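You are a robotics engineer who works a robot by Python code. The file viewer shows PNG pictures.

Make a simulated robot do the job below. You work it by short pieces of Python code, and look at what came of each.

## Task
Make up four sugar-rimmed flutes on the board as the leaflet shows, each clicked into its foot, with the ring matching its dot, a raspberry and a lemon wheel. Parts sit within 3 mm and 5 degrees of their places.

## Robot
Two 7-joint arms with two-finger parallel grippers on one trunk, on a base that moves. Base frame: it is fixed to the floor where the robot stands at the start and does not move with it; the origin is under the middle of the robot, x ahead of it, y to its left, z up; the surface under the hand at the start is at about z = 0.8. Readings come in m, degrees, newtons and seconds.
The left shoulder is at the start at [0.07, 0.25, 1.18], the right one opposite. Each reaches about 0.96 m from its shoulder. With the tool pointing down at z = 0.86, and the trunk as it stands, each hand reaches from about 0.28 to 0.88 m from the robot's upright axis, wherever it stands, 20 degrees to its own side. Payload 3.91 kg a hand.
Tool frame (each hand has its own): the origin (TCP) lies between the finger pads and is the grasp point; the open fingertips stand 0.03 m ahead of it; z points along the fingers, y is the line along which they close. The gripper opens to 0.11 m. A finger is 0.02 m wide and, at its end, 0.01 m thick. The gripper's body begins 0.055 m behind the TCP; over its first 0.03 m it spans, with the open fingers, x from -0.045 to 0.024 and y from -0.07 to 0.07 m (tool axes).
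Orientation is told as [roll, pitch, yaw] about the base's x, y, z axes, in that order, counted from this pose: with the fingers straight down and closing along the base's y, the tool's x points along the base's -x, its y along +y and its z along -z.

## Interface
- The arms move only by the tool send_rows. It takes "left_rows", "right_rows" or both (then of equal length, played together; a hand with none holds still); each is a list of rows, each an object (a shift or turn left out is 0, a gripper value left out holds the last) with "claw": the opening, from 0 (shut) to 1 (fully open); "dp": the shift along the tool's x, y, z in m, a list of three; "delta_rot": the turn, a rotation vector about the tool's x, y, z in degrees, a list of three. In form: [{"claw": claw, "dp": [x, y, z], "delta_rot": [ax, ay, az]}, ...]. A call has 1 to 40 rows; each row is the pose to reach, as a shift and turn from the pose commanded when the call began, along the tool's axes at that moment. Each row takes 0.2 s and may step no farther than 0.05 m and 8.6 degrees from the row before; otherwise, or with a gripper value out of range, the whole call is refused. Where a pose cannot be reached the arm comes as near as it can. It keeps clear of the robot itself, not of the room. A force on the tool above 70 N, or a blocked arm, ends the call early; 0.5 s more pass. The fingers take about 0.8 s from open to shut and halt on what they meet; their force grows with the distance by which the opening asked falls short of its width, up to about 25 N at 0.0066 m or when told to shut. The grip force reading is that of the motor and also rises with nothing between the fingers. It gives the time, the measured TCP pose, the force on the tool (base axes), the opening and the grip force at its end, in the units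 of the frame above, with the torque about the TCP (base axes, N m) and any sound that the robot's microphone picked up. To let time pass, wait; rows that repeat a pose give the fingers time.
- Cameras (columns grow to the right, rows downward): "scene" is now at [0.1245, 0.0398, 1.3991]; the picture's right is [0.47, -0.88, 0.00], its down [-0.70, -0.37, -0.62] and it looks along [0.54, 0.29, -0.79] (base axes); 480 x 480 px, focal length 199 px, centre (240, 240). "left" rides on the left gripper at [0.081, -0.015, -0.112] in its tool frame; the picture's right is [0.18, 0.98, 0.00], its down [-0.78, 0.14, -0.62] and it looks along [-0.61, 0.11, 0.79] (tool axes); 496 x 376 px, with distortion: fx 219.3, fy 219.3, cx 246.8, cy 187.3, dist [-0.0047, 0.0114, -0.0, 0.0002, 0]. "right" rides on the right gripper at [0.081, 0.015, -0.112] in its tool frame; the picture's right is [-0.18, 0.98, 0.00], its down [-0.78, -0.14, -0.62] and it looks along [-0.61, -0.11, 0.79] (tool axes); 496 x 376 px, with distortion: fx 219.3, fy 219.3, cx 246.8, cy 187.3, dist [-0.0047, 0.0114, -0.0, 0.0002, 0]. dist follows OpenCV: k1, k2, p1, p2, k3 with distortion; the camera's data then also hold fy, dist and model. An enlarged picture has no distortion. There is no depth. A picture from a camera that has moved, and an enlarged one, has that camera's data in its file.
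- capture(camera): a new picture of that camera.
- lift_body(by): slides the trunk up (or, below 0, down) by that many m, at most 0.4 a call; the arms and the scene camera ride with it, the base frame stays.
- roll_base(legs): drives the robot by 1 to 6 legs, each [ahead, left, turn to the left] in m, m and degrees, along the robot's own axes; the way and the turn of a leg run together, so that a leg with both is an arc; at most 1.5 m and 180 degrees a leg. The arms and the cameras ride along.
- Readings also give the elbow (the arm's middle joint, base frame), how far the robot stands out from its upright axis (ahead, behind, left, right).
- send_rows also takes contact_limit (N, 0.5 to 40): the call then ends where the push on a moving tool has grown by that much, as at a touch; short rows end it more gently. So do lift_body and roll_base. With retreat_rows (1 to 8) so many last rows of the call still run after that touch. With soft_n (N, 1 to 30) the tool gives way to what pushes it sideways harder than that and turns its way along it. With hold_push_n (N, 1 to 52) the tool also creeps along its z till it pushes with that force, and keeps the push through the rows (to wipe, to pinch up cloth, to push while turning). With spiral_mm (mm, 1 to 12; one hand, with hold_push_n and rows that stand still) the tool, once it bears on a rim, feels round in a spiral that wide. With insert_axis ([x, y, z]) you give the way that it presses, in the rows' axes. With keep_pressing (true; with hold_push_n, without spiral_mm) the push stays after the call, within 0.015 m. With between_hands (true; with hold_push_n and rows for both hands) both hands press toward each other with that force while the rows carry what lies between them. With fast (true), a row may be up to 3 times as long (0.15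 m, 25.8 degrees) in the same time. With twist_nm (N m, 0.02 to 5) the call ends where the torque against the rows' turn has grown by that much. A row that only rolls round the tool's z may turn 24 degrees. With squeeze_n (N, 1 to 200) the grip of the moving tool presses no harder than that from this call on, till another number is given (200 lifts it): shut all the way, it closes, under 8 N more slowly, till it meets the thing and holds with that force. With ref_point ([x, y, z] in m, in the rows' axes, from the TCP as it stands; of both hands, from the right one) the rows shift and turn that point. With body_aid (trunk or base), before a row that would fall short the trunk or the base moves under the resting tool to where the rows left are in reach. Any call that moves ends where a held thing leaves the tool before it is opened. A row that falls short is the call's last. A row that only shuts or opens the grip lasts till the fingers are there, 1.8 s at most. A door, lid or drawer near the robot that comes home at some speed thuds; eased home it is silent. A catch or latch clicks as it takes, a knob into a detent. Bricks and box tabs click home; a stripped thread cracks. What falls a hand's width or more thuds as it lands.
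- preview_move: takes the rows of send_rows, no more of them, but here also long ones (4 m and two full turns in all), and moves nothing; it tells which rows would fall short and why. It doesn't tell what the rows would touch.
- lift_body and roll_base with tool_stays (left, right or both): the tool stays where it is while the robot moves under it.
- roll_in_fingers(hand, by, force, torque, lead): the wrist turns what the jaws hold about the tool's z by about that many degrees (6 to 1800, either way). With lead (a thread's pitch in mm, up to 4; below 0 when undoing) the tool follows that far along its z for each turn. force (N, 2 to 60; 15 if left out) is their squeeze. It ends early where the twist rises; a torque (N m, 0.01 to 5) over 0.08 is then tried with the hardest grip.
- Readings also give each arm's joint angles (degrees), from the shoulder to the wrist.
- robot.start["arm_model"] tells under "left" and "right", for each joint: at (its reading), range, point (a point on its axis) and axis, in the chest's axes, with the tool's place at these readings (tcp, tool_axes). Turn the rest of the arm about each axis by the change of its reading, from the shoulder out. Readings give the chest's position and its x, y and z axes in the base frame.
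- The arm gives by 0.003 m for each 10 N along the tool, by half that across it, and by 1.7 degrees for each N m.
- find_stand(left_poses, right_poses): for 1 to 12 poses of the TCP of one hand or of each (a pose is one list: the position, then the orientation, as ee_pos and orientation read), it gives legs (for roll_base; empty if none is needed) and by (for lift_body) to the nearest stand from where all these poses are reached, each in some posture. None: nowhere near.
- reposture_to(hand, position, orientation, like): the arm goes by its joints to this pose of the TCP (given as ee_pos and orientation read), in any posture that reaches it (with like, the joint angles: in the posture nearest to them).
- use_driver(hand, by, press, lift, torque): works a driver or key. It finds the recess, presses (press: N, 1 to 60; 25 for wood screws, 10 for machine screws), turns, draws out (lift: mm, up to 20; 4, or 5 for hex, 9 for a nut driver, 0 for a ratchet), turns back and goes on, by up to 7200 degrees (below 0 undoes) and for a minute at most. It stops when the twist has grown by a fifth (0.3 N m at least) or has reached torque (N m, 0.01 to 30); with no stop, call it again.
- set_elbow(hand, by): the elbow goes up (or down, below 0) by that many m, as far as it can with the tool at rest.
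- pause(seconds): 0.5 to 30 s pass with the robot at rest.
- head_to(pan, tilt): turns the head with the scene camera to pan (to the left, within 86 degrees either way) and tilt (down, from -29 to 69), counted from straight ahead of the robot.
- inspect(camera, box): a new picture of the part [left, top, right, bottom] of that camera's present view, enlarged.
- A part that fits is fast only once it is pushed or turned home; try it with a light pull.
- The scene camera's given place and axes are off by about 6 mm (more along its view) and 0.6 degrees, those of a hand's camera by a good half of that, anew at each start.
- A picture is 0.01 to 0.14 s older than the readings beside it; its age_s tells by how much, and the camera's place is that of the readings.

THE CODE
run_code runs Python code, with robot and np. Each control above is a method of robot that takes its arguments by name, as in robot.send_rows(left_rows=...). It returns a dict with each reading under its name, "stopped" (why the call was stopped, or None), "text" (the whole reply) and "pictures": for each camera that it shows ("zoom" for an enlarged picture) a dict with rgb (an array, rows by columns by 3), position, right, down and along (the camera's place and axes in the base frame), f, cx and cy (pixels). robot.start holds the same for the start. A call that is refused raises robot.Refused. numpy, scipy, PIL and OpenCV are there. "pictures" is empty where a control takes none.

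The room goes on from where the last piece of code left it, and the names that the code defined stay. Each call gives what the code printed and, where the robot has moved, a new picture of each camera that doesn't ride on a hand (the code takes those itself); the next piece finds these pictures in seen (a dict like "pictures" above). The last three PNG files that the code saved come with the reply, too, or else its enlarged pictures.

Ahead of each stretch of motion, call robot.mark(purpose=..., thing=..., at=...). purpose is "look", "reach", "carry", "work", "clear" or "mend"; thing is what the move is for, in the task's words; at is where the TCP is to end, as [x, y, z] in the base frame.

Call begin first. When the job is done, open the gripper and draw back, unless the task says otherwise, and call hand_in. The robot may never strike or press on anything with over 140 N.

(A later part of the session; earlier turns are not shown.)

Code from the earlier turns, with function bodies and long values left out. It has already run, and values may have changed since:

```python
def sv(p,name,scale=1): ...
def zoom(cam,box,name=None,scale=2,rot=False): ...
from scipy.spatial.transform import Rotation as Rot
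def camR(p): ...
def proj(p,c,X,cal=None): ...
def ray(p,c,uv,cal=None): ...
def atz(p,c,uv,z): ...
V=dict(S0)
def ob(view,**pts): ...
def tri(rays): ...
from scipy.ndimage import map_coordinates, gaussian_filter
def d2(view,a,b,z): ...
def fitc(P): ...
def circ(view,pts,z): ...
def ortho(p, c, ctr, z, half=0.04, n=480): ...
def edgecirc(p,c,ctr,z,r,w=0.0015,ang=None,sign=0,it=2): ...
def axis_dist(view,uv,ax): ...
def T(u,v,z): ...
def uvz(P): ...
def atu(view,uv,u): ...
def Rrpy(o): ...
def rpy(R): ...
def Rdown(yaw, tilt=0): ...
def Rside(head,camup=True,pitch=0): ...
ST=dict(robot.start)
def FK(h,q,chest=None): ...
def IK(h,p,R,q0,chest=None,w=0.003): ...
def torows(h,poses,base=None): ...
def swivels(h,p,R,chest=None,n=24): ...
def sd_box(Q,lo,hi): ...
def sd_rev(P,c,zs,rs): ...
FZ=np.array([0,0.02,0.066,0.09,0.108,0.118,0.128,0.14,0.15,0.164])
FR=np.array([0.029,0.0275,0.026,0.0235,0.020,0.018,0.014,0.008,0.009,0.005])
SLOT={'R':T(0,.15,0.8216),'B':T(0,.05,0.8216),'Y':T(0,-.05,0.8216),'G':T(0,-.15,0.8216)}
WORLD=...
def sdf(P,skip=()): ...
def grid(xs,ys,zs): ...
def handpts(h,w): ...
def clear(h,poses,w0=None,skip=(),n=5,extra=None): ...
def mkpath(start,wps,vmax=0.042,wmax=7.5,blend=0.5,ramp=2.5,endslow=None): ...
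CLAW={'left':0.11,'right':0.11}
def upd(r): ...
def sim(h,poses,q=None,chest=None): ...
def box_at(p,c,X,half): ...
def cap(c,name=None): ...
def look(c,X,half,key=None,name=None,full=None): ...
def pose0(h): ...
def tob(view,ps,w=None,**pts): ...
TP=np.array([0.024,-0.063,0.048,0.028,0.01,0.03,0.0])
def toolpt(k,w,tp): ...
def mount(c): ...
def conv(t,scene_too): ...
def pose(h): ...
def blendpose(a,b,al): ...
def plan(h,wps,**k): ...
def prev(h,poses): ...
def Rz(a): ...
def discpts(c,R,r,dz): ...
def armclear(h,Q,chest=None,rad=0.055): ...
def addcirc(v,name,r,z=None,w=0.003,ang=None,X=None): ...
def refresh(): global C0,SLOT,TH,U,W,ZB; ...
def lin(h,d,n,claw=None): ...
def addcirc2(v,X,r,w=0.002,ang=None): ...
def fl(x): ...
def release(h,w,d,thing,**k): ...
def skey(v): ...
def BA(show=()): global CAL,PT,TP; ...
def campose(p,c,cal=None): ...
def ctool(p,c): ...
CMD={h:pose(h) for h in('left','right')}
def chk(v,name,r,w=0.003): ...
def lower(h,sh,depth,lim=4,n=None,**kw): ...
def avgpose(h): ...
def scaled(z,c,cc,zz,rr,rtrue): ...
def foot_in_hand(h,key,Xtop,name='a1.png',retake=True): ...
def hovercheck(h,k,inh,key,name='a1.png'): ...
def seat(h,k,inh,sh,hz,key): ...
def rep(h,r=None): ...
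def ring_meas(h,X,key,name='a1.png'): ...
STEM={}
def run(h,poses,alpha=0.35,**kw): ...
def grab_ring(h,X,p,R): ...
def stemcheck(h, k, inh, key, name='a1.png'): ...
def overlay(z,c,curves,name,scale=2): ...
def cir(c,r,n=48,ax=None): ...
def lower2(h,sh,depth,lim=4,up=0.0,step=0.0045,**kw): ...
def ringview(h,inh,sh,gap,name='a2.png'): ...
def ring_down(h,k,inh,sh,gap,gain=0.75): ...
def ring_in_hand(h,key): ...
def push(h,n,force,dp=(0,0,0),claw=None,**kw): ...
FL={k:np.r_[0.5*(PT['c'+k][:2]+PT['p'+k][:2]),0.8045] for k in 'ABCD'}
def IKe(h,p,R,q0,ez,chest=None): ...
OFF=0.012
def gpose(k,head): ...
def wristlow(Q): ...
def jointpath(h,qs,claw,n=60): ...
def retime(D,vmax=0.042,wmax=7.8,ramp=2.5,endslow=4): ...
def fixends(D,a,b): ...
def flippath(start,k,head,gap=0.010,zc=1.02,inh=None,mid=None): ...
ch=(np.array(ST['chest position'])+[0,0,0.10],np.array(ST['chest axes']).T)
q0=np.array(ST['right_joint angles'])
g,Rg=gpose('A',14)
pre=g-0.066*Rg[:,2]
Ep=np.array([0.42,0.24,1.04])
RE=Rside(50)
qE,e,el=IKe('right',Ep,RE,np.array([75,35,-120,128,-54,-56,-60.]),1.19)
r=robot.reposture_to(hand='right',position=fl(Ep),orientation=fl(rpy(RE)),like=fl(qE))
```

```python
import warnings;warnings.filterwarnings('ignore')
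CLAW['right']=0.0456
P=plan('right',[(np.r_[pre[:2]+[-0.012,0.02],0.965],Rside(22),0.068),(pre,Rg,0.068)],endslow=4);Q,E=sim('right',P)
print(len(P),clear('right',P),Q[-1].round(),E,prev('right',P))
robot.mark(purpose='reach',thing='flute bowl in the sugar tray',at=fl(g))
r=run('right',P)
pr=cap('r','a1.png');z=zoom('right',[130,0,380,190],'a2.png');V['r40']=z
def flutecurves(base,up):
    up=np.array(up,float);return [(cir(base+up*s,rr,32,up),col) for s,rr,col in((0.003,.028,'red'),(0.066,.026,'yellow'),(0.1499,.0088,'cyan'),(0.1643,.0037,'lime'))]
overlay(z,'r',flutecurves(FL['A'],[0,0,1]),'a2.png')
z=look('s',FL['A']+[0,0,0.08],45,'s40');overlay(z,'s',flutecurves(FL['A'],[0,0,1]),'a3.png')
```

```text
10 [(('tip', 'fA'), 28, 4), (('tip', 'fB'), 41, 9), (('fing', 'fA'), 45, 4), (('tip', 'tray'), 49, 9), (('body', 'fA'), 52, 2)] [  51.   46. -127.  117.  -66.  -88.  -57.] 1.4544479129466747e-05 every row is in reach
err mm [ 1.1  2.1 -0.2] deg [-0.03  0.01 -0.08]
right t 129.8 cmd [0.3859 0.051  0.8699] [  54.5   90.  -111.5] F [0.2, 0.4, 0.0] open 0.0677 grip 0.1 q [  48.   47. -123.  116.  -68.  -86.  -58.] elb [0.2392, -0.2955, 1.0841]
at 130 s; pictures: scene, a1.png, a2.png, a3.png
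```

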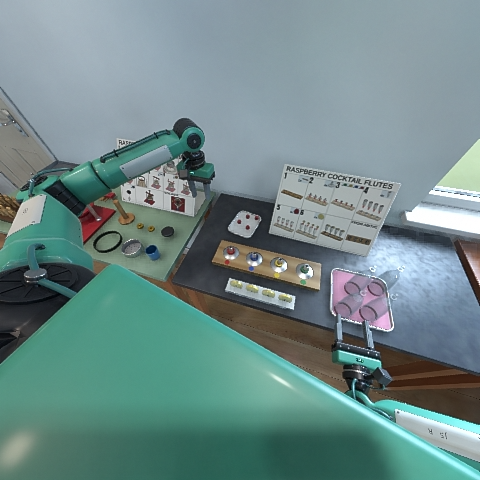

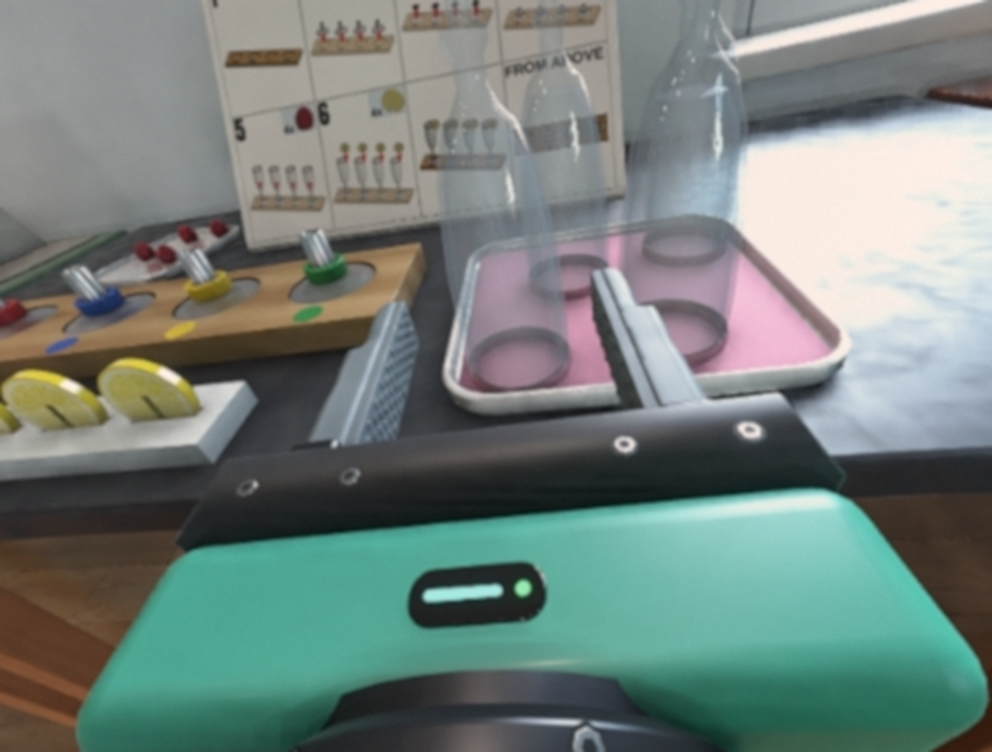

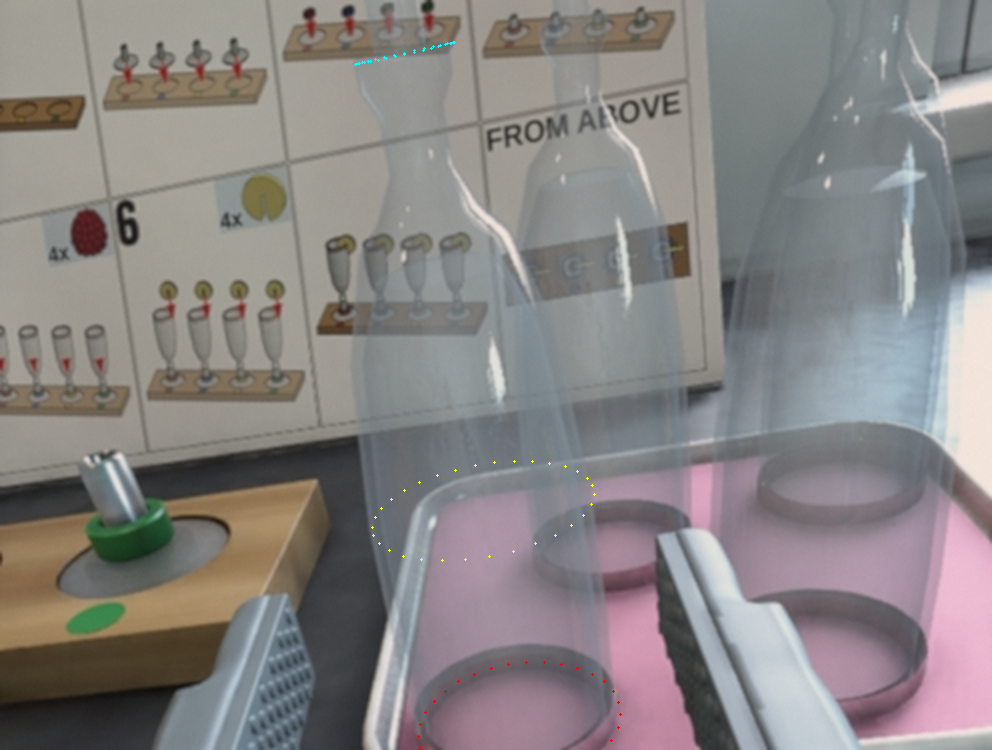

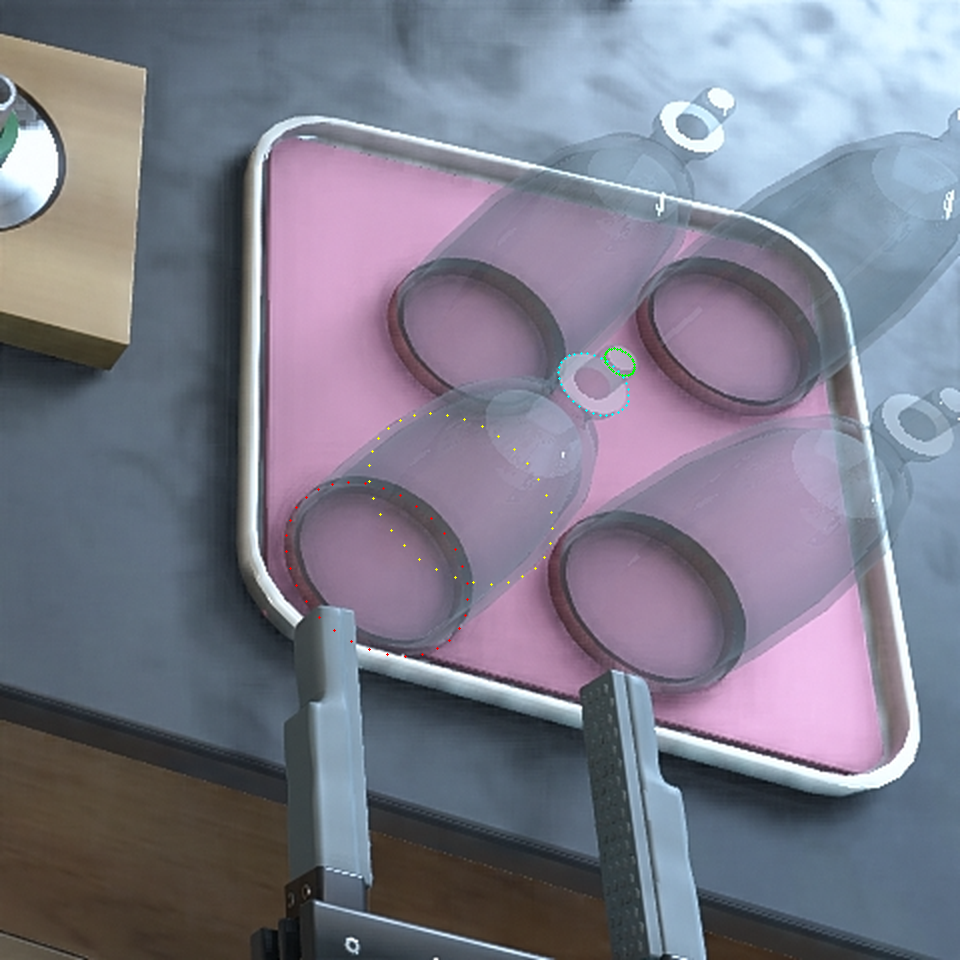

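```python
CMD['right']=blendpose(CMD['right'],avgpose('right'),0.5)
g2=g+[0,0.0003,0]
P=plan('right',[(g2,Rg,0.066)],vmax=0.022,endslow=4);print(len(P),clear('right',P,n=4))
r=run('right',P+[(g2,Rg,0.0)],squeeze_n=18)
pr=cap('r');z=zoom('right',[130,0,380,190]);V['r41']=z
overlay(z,'r',flutecurves(FL['A'],[0,0,1]),'a1.png')
z=look('s',FL['A']+[0,0,0.08],40,'s41');overlay(z,'s',flutecurves(FL['A'],[0,0,1]),'a2.png')
print(avgpose('right'))
```

```text
6 [(('tip', 'fA'), 7, 5), (('fing', 'fA'), 8, 5), (('fing', 'fB'), 11, 5), (('tip', 'fB'), 13, 5)]
err mm [-0.8 -1.4 -0.8] deg [-0.11 -0.12 -0.1 ]
right t 132.0 cmd [0.4493 0.0661 0.8697] [125.2  89.9 -40.9] F [-0.2, -0.9, 2.3] open 0.0533 grip 16.7 q [  51.   44. -119.  111.  -62.  -81.  -56.] elb [0.264, -0.2813, 1.0889]
(array([0.4488, 0.0652, 0.8692]), array([[-0.0021,  0.2403,  0.9707],
       [ 0.0019, -0.9707,  0.2403],
       [ 1.    ,  0.0023,  0.0016]]))
at 132 s; pictures: scene, a1.png, a2.png
```

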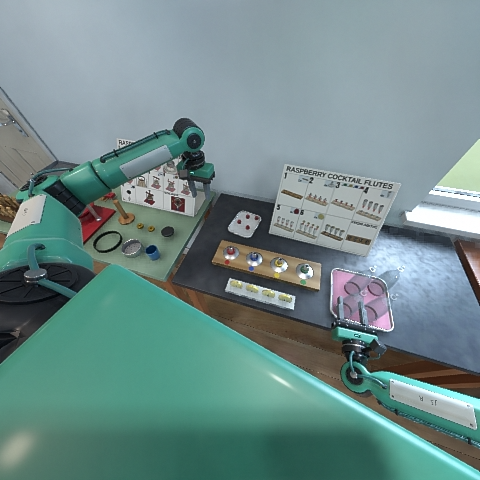

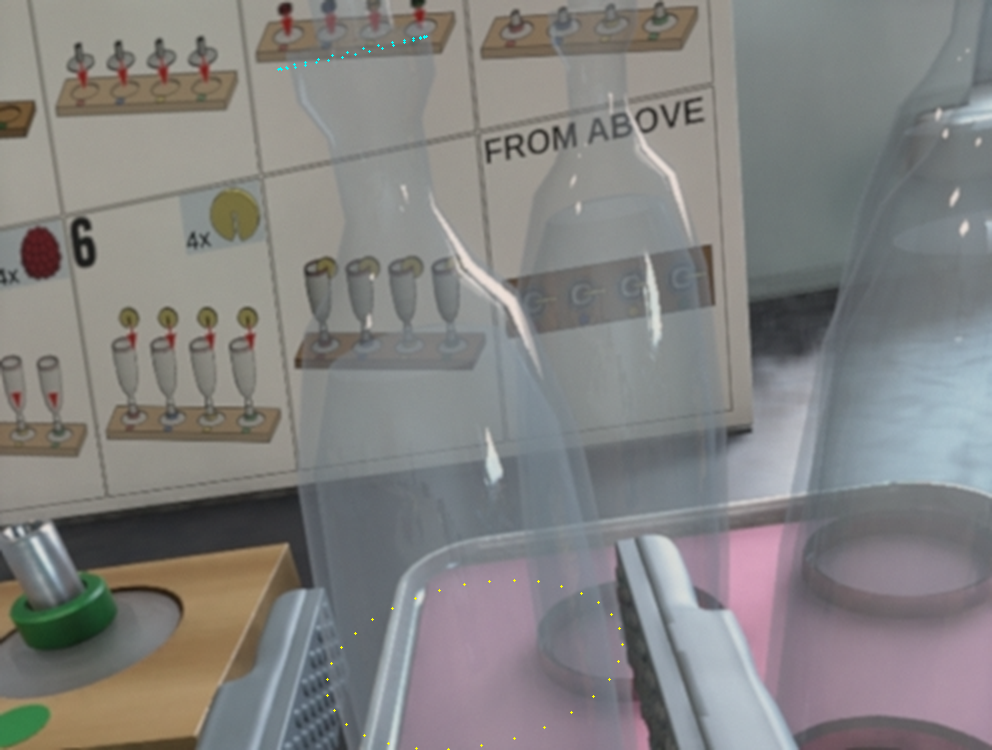

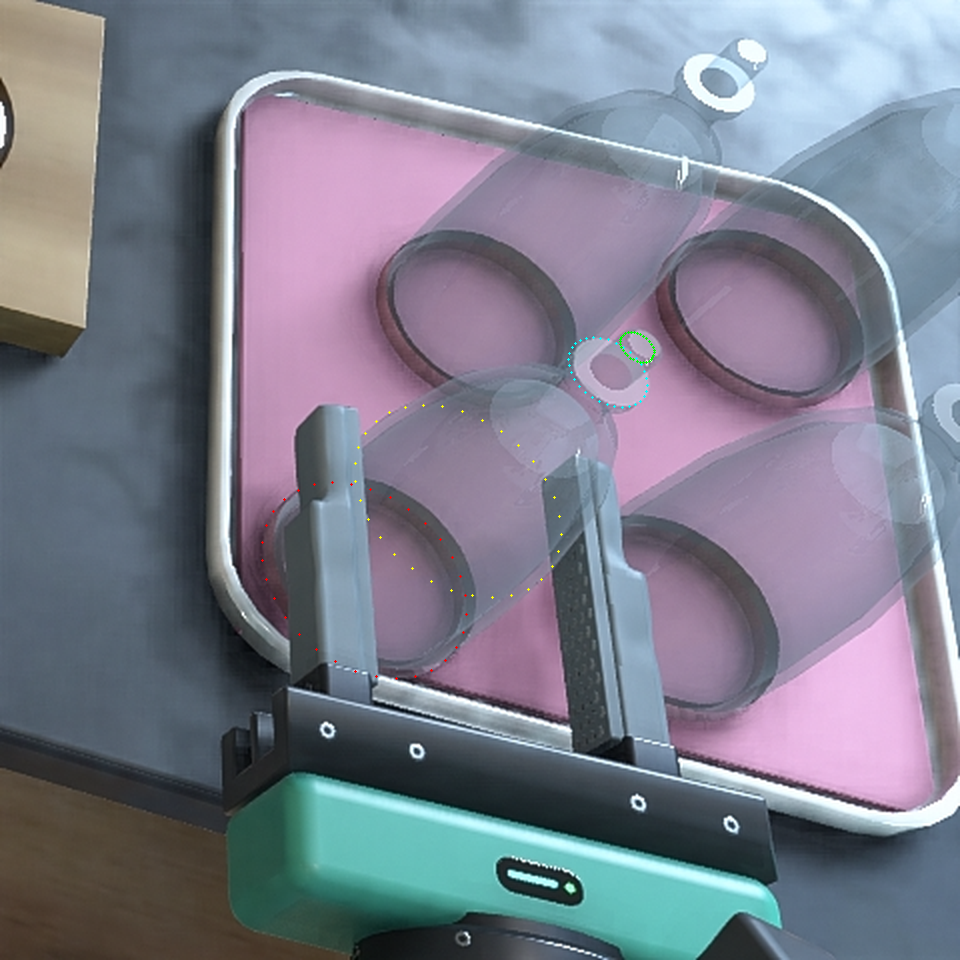

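```python
def sstep(x,a,b): t=np.clip((x-a)/(b-a),0,1);return t*t*(3-2*t)
def slin(x,a,b,e=0.15):
    t=np.clip((x-a)/(b-a),0,1)
    return np.where(t<e,t*t/(2*e),np.where(t>1-e,1-e-(1-t)**2/(2*e),t-e/2))/(1-e)
def flutepts(inh):
    # inh: collar centre in the tool frame; the axis is tool x
    a=np.linspace(0,2*np.pi,9)[:-1]
    return np.vstack([inh+np.c_[np.full(8,s-0.15),r*np.cos(a),r*np.sin(a)] for s,r in zip(FZ,FR)])
def posspline(pts,ts,n=161):
    from scipy.interpolate import PchipInterpolator
    return PchipInterpolator(ts,np.array(pts))(np.linspace(0,1,n))
def flip(start,k,head,inh,mids,roll=(0.2,0.86),gap=0.008,claw=None):
    p,R=start;h0=np.degrees(np.arctan2(R[1,2],R[0,2]));dR=Rside(h0).T@R
    def ori(s,t): return Rside(h0+(head-h0)*t)@Rot.from_euler('z',180*s,degrees=True).as_matrix()@dR
    Rp=ori(1,1);end=STEM[k]+[0,0,gap+0.0144]-Rp@inh
    pts=[p,p+[0,0,0.045]]+[m for _,m in mids]+[end+[0,0,0.035],end];ts=[0,0.08]+[t for t,_ in mids]+[0.91,1]
    X=posspline(pts,ts);S=np.linspace(0,1,len(X))
    D=[(x,ori(float(slin(s,*roll)),float(sstep(s,0.08,0.75))),0.0) for x,s in zip(X,S)]
    return retime(D,wmax=8.2,endslow=4),end,Rp
def showplan(h,P,extra=None,skip=()):
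    Q,E=sim(h,P);print(len(P),'rows',clear(h,[(p,R,ST[h+'_opening'] if c==0 else c) for p,R,c in P],extra=extra,skip=skip,n=6));print(Q[::5].round(),Q[-1].round(),'elbow',FK(h,Q[-1])[2][3].round(2),round(E,4),armclear(h,Q,rad=0.045),prev(h,P));return Q
pa,Ra=avgpose('right');inh=np.array([0.9544-pa[2],0.0,0.0128]);del WORLD['fA']
P,end,Rp=flip(CMD['right'],'R',67,inh,[(0.25,(0.43,0.19,1.0)),(0.55,(0.445,0.36,1.03)),(0.78,(0.475,0.495,1.03))])
Q=showplan('right',P,flutepts(inh),skip=('tray','table'))
print(clear('right',P[1:],extra=flutepts(inh),n=4))
```

```text
31 rows [(('held', 'sR'), 8, 30), (('fing', 'fB'), 17, 0), (('tip', 'fB'), 19, 0), (('cam', 'w1'), 24, 30), (('cam', 'w0'), 24, 30), (('held', 'fB'), 25, 0)]
[[  53.   45. -119.  113.  -61.  -80.  -58.]
 [  59.   35. -113.  128.  -49.  -80.  -71.]
 [  56.   32. -104.  125.  -46.  -62.  -38.]
 [  52.   28.  -93.  119.  -41.  -41.   -5.]
 [  46.   18.  -83.  108.  -30.  -23.   19.]
 [  43.    7.  -76.   96.  -11.  -15.   37.]
 [  36.    2.  -72.   85.   -7.   -6.   42.]] [ 36.   2. -72.  85.  -7.  -6.  42.] elbow [ 0.28 -0.01  0.96] 0.0 (np.float64(0.071), 'w3', 30) every row is in reach
[(('held', 'sR'), 8, 29), (('cam', 'w1'), 24, 29), (('cam', 'w0'), 24, 29), (('held', 'fB'), 26, 0)]
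at 132 s; pictures: scene
```

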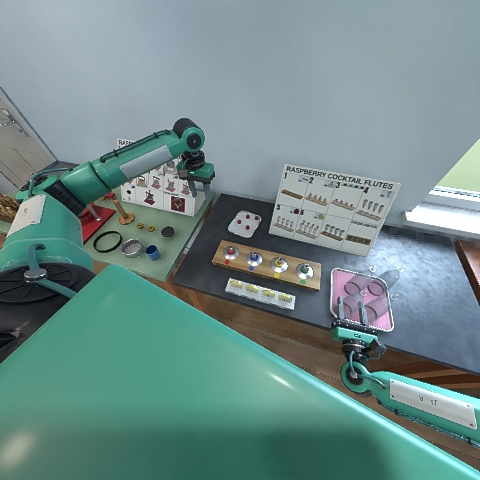

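```python
robot.mark(purpose='carry',thing='flute bowl to the foot at the red dot',at=fl(end-[0,0,0.0224]))
r=run('right',P)
def pegview(k,inh,tag):
    pa,Ra=avgpose('right');col=pa+Ra@inh;ax=Ra[:,0];print('collar',col,'axis',ax,'stem',STEM[k],'tip-stem mm',((col+0.0144*ax-STEM[k])*1000).round(1))
    def cv(col,ax): return [(cir(col,.0088,32,ax),'cyan'),(cir(col+0.0144*ax,.0037,20,ax),'lime'),(cir(col-0.147*ax,.028,48,ax),'red'),(cir(STEM[k],.008,32),'magenta')]
    z=look('s',STEM[k]+[0,0,0.02],14,'s'+tag);overlay(z,'s',cv(col,ax),'a1.png')
    pc,Rc=pose('right');z=zoom('right',[175,0,285,83]);V['r'+tag]=z;overlay(z,'r',cv(pc+Rc@inh,Rc[:,0]),'a2.png')
    return col,ax,cv(col,ax)
col,ax,cvs=pegview('R',inh,'42')
z=look('l',STEM['R']+[0,0,0.05],70,'l42');overlay(z,'l',cvs,'a3.png')
```

```text
err mm [-1.5  1.   0.1] deg [-0.02 -0.01  0.36]
right t 138.6 cmd [0.4816 0.5149 0.9692] [-54.  -89.9 121.2] F [0.1, -0.5, -1.1] open 0.0533 grip 16.2 q [ 36.   2. -72.  86.  -8.  -6.  42.] elb [0.275, -0.009, 0.9577]
collar [0.4856 0.5273 0.884 ] axis [ 0.0007 -0.0012 -1.    ] stem [0.4871 0.5263 0.8616] tip-stem mm [-1.5  1.   8.1]
at 139 s; pictures: scene, a1.png, a2.png, a3.png
```

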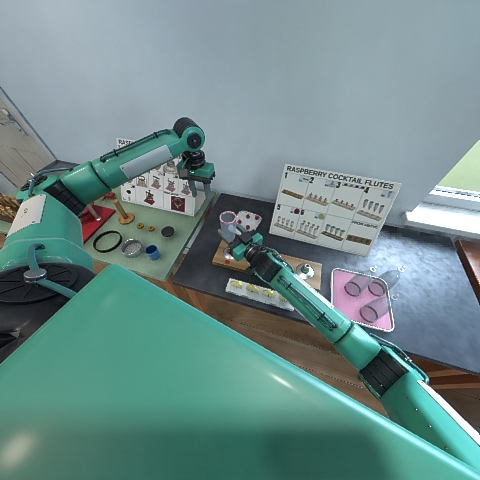

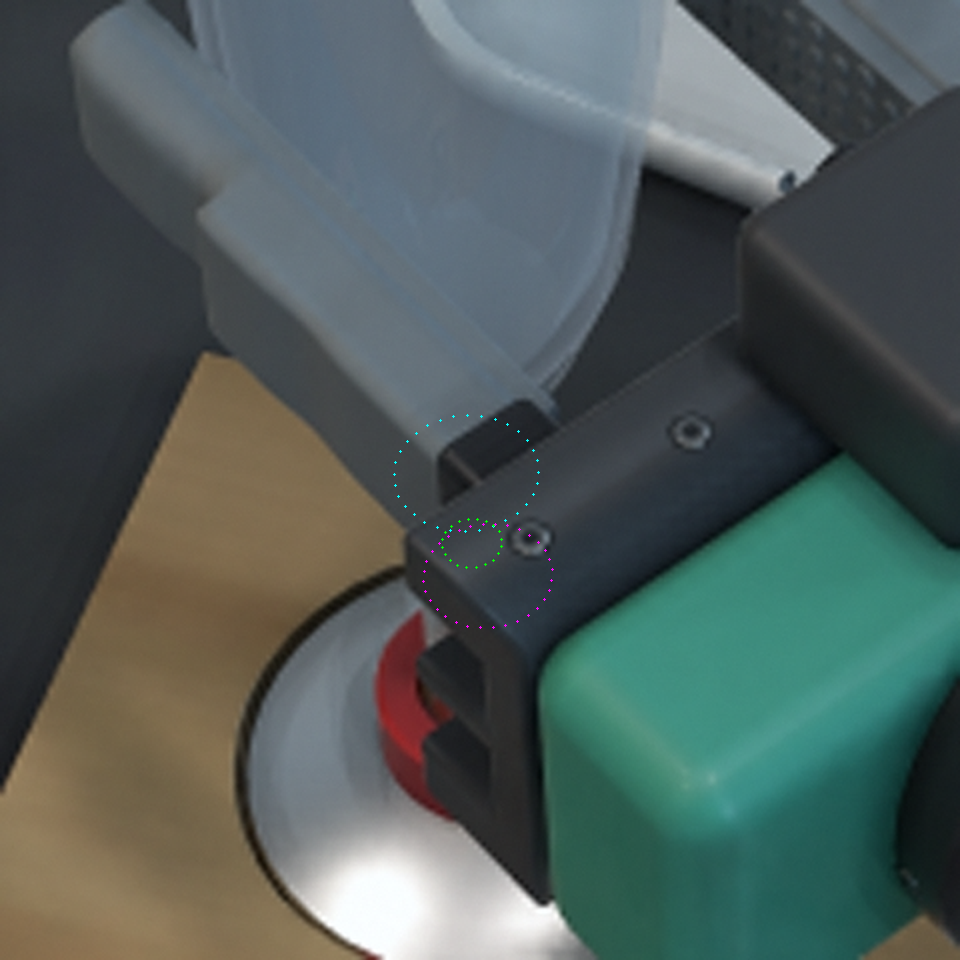

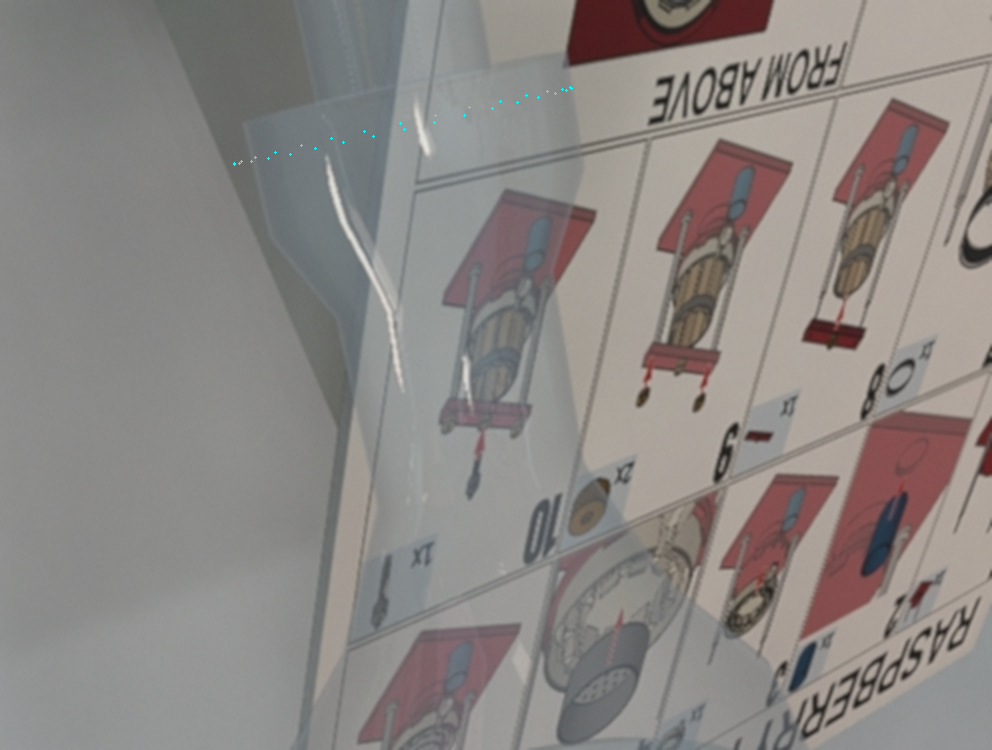

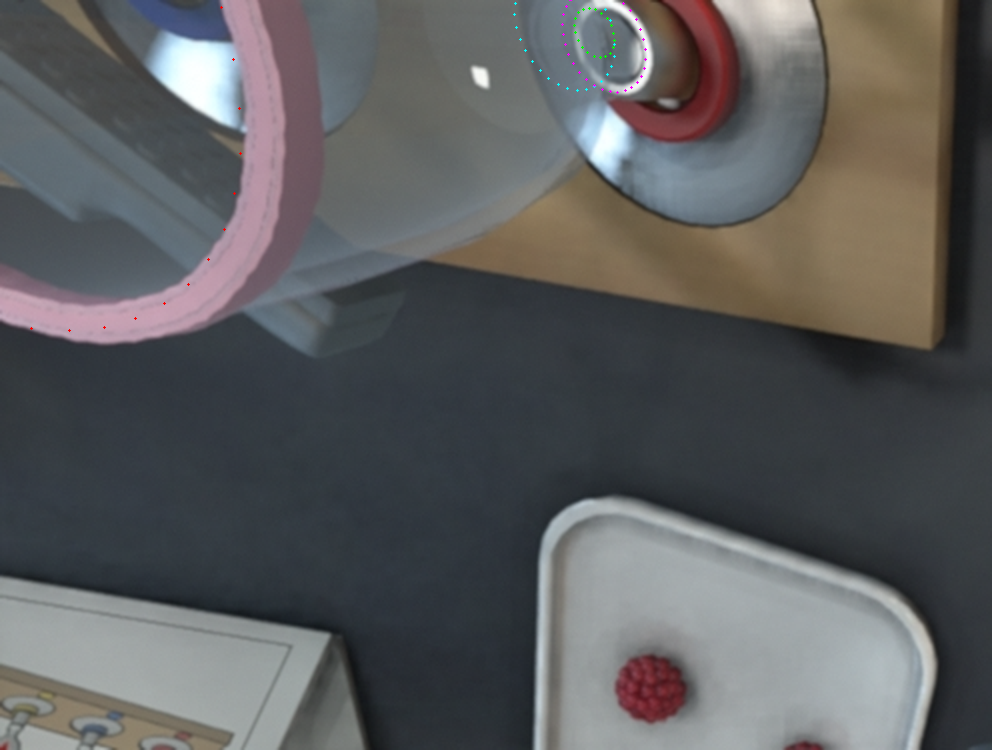

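```python
inh=inh+[0.0017,0.0004,0]
pa,Ra=avgpose('right');col=pa+Ra@inh;ax=Ra[:,0]
def cv(col,ax,k): return [(cir(col,.0083,32,ax),'cyan'),(cir(col+0.0144*ax,.0037,20,ax),'lime'),(cir(col-0.1505*ax,.028,48,ax),'red'),(cir(STEM[k],.008,32),'magenta')]
z=look('l',STEM['R'],31,'l43');a=np.asarray(z['rgb']).astype(float);z2=dict(z);z2['rgb']=np.clip((a-60)*1.9,0,255);overlay(z2,'l',cv(col,ax,'R'),'a1.png');sv(z2,'a2.png',2)
z=look('s',col+[0,0,0.08],40,'s43');overlay(z,'s',cv(col,ax,'R')+[(np.array([pa+Ra@(toolpt(k,0,TP)*[-1,1,1]) for k in('s1','s2','s3','s4')]),'yellow')],'a3.png')
```

```text
at 139 s; pictures: a1.png, a2.png, a3.png
```

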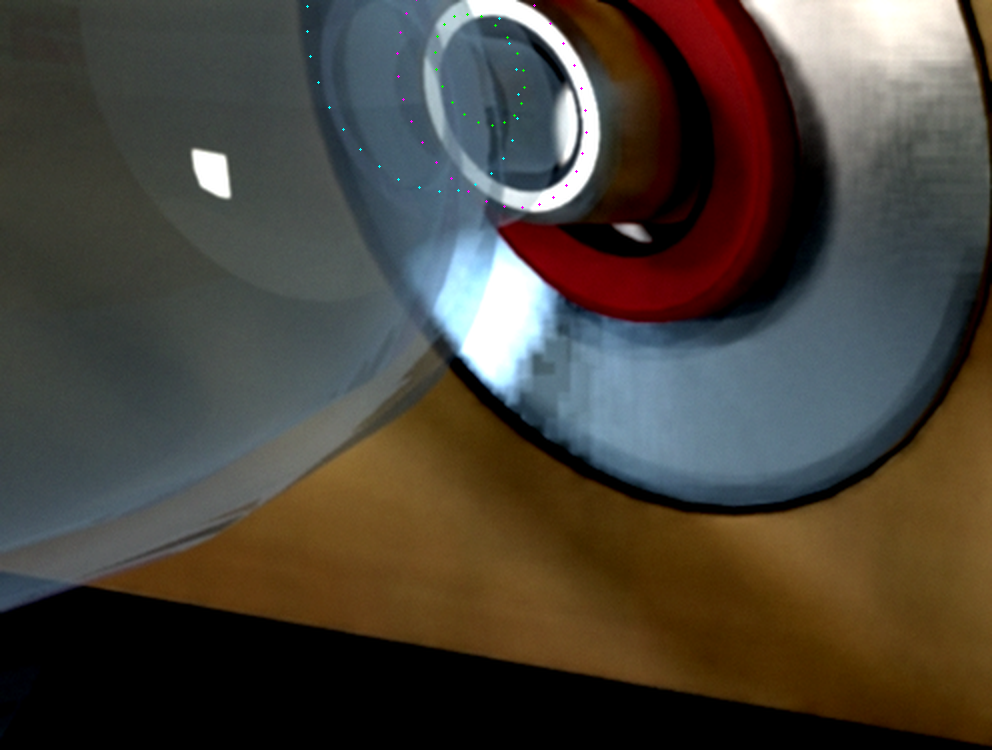

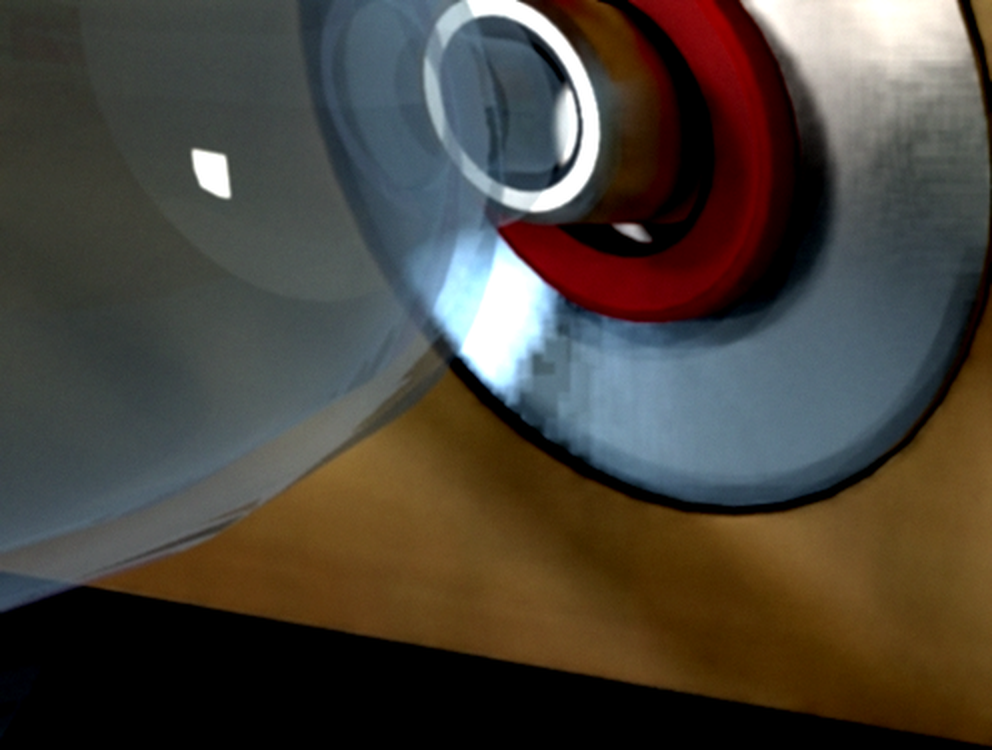

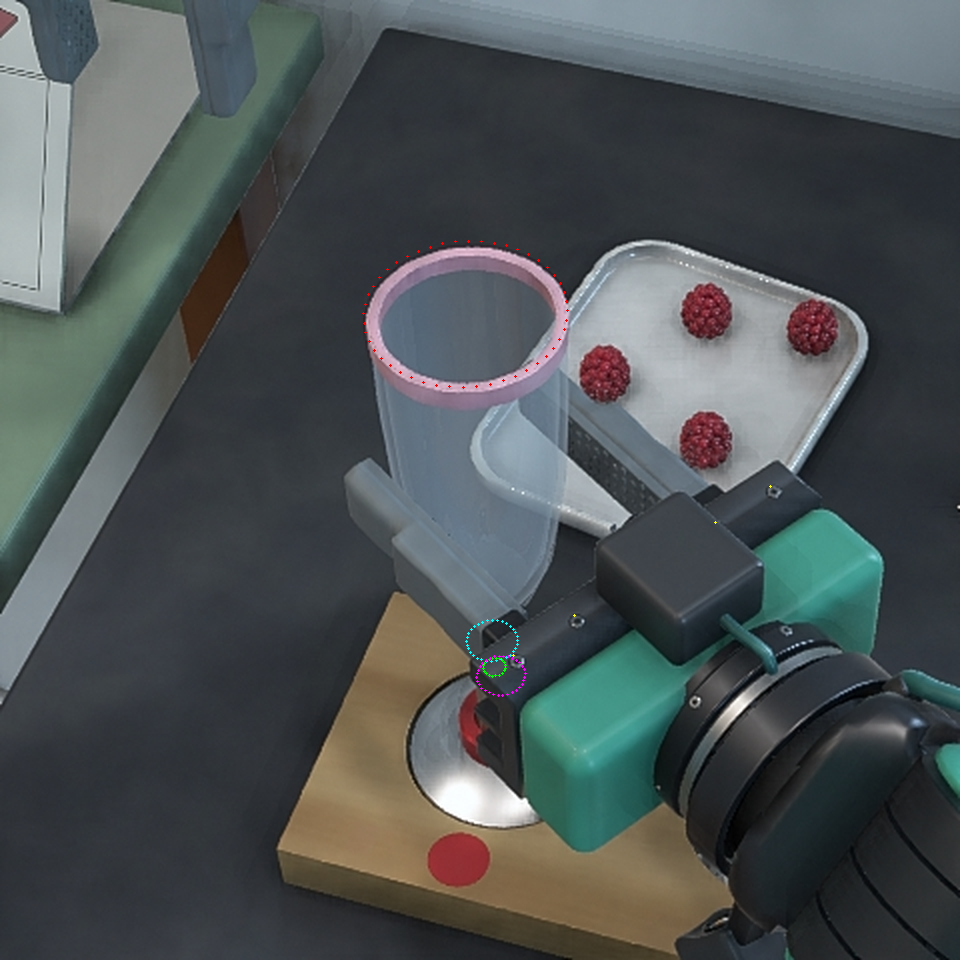

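```python
def avgzoom(cam,box,n=6):
    zs=[zoom(cam,box) for _ in range(n)];z=dict(zs[0]);z['rgb']=np.mean([np.asarray(q['rgb']).astype(float) for q in zs],0);return z
def hp(z,g=6,s=10):
    a=np.asarray(z['rgb']).astype(float);l=np.log(a+15);d=gaussian_filter(l,(0.7,0.7,0))-gaussian_filter(l,(s,s,0));z2=dict(z);z2['rgb']=np.clip(128+128*np.tanh(g*d),0,255);return z2
pl=cap('l');z=avgzoom('left',box_at(pl,'l',STEM['R']+[0,0,0.02],31));V['l44']=z
sv(hp(z,8,5),'a1.png',2)
z=V['s43'];d=edgecirc(z,'s',PT['dR'],ZB,0.0104,w=0.002,it=3)[0];print('dot off',(d-PT['dR'][:2])*1000)
for k,uv in(('s1',(518,661)),('s2',(577,621)),('s4',(774,492))):
    X=pa+Ra@(toolpt(k,0,TP)*[-1,1,1]);print(k,(atz(z,'s',np.array(uv)/2,X[2])-X)*1000)
zr=col[2]+0.150
for dz in(-0.001,0,0.001):print(edgecirc(z,'s',col,zr+dz,0.0285,w=0.002,ang=np.arange(-70,110,3)),col)
```

```text
dot off [-0.0965 -0.3295]
s1 [-1.0104 -1.868   0.    ]
s2 [-1.1707 -1.526   0.    ]
s4 [-1.4904 -1.7665  0.    ]
(array([0.4846, 0.5269]), np.float64(0.027911243515628802), np.float64(0.00023875720498504752), 60) [0.4852 0.5274 0.8823]
(array([0.4837, 0.5263]), np.float64(0.027858196853123813), np.float64(0.00023941508975542435), 60) [0.4852 0.5274 0.8823]
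(array([0.483 , 0.5258]), np.float64(0.027721899676672775), np.float64(0.0001550630750243704), 31) [0.4852 0.5274 0.8823]
at 139 s; pictures: a1.png
```

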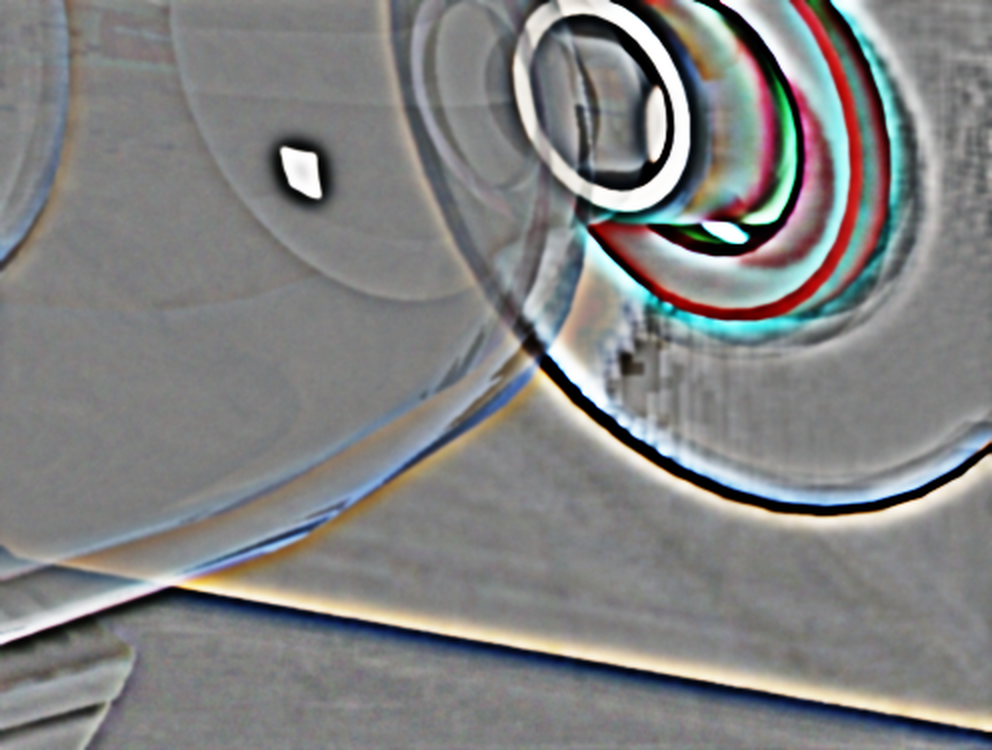

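```python
def peg_down(sh,depth,lim=6,step=0.0025):
    p,R=CMD['right'];q=p+np.r_[sh,0];n=int(np.ceil(depth/step))
    r=run('right',[(q-[0,0,depth*(i+0.5)/(n+0.5-1)],R,None) for i in range(n)],contact_limit=lim)
    pa,Ra=avgpose('right');print('collar over stem mm',((pa+Ra@inh-STEM[KK])*1000).round(1));return r
KK='R'
r=peg_down([0.0008,-0.0011],0.021)
z=avgzoom('right',[175,0,285,83],3);V['r45']=z;pc,Rc=pose('right');overlay(z,'r',cv(pc+Rc@inh,Rc[:,0],'R'),'a1.png')
z=avgzoom('left',box_at(pl,'l',STEM['R']+[0,0,0.02],31));sv(hp(z,8,5),'a2.png',2)
```

```text
err mm [-0.1  0.7  2. ] deg [-0.03 -0.16  0.2 ]
right t 140.9 cmd [0.4823 0.5141 0.9489] [-76.9 -89.9 144.1] F [-0.2, -1.3, 3.7] open 0.0533 grip 16.6 q [ 34.   2. -72.  83.  -9.  -4.  41.] elb [0.2685, -0.0072, 0.9499]
   heard : snap
collar over stem mm [-0.   0.   1.7]
at 141 s; pictures: scene, a1.png, a2.png
```

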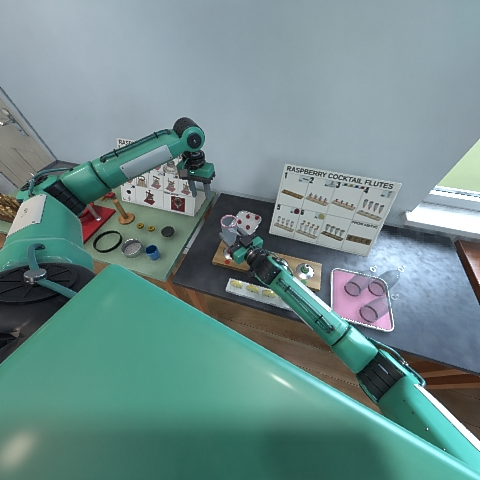

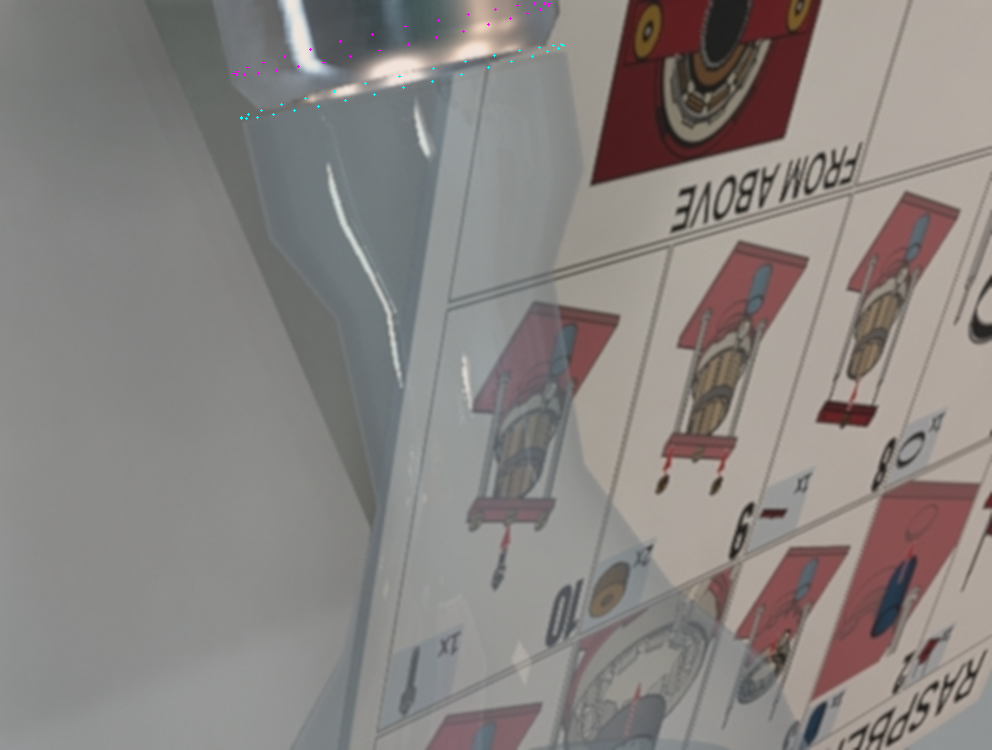

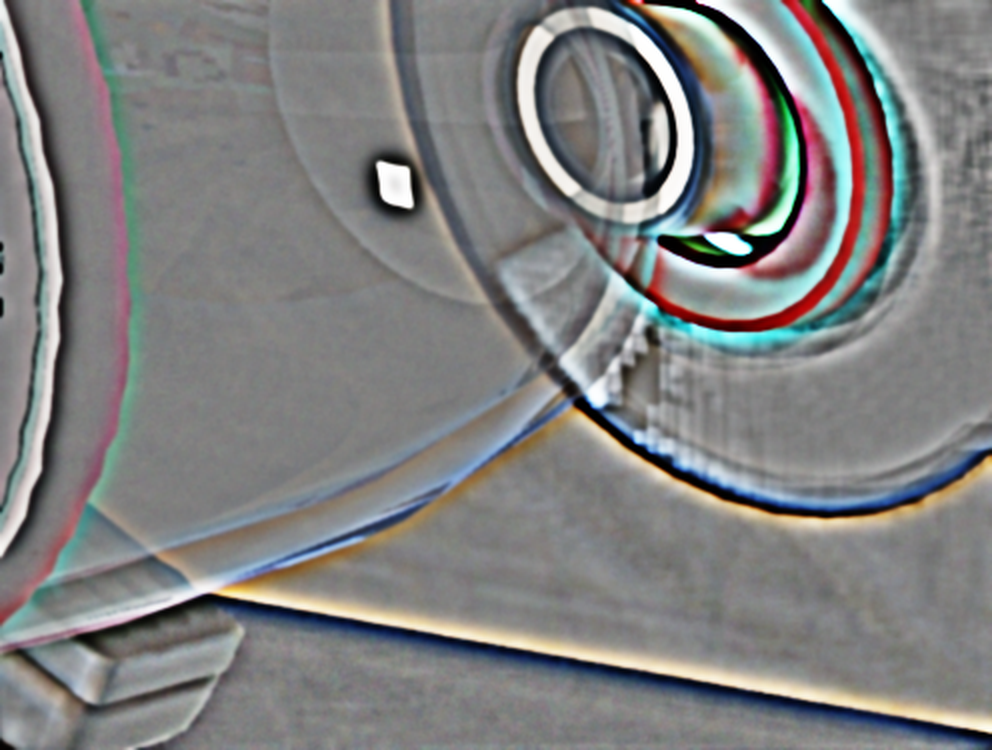

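```python
def pull(k,tag):
    robot.mark(purpose='work',thing='flute bowl, light pull to try the click',at=fl(CMD['right'][0]+[0,0,0.003]))
    z0=avgpose('right')[0][2]
    r=run('right',lin('right',[0,0,0.0042],2),alpha=0.1);print('rose mm',round((avgpose('right')[0][2]-z0)*1000,1))
    z=avgzoom('right',[175,0,285,83],2);V['r'+tag]=z;pc,Rc=pose('right');overlay(z,'r',[(cir(pc+Rc@inh,.0083,32,Rc[:,0]),'cyan')],'a1.png')
    look('s',SLOT[k],18,'s'+tag,'a2.png')
look('s',SLOT['R'],18,'s45','a3.png')
pull('R','46')
```

```text
err mm [-0.3 -0.4 -0. ] deg [-0.17  0.01  0.1 ]
right t 141.6 cmd [0.4823 0.514  0.9531] [-70.1 -89.9 137.3] F [0.0, -0.1, -1.1] open 0.0533 grip 17.0 q [ 34.   2. -72.  84.  -9.  -4.  42.] elb [0.2678, -0.0098, 0.9496]
rose mm 2.9
at 142 s; pictures: scene, a3.png, a1.png, a2.png
```

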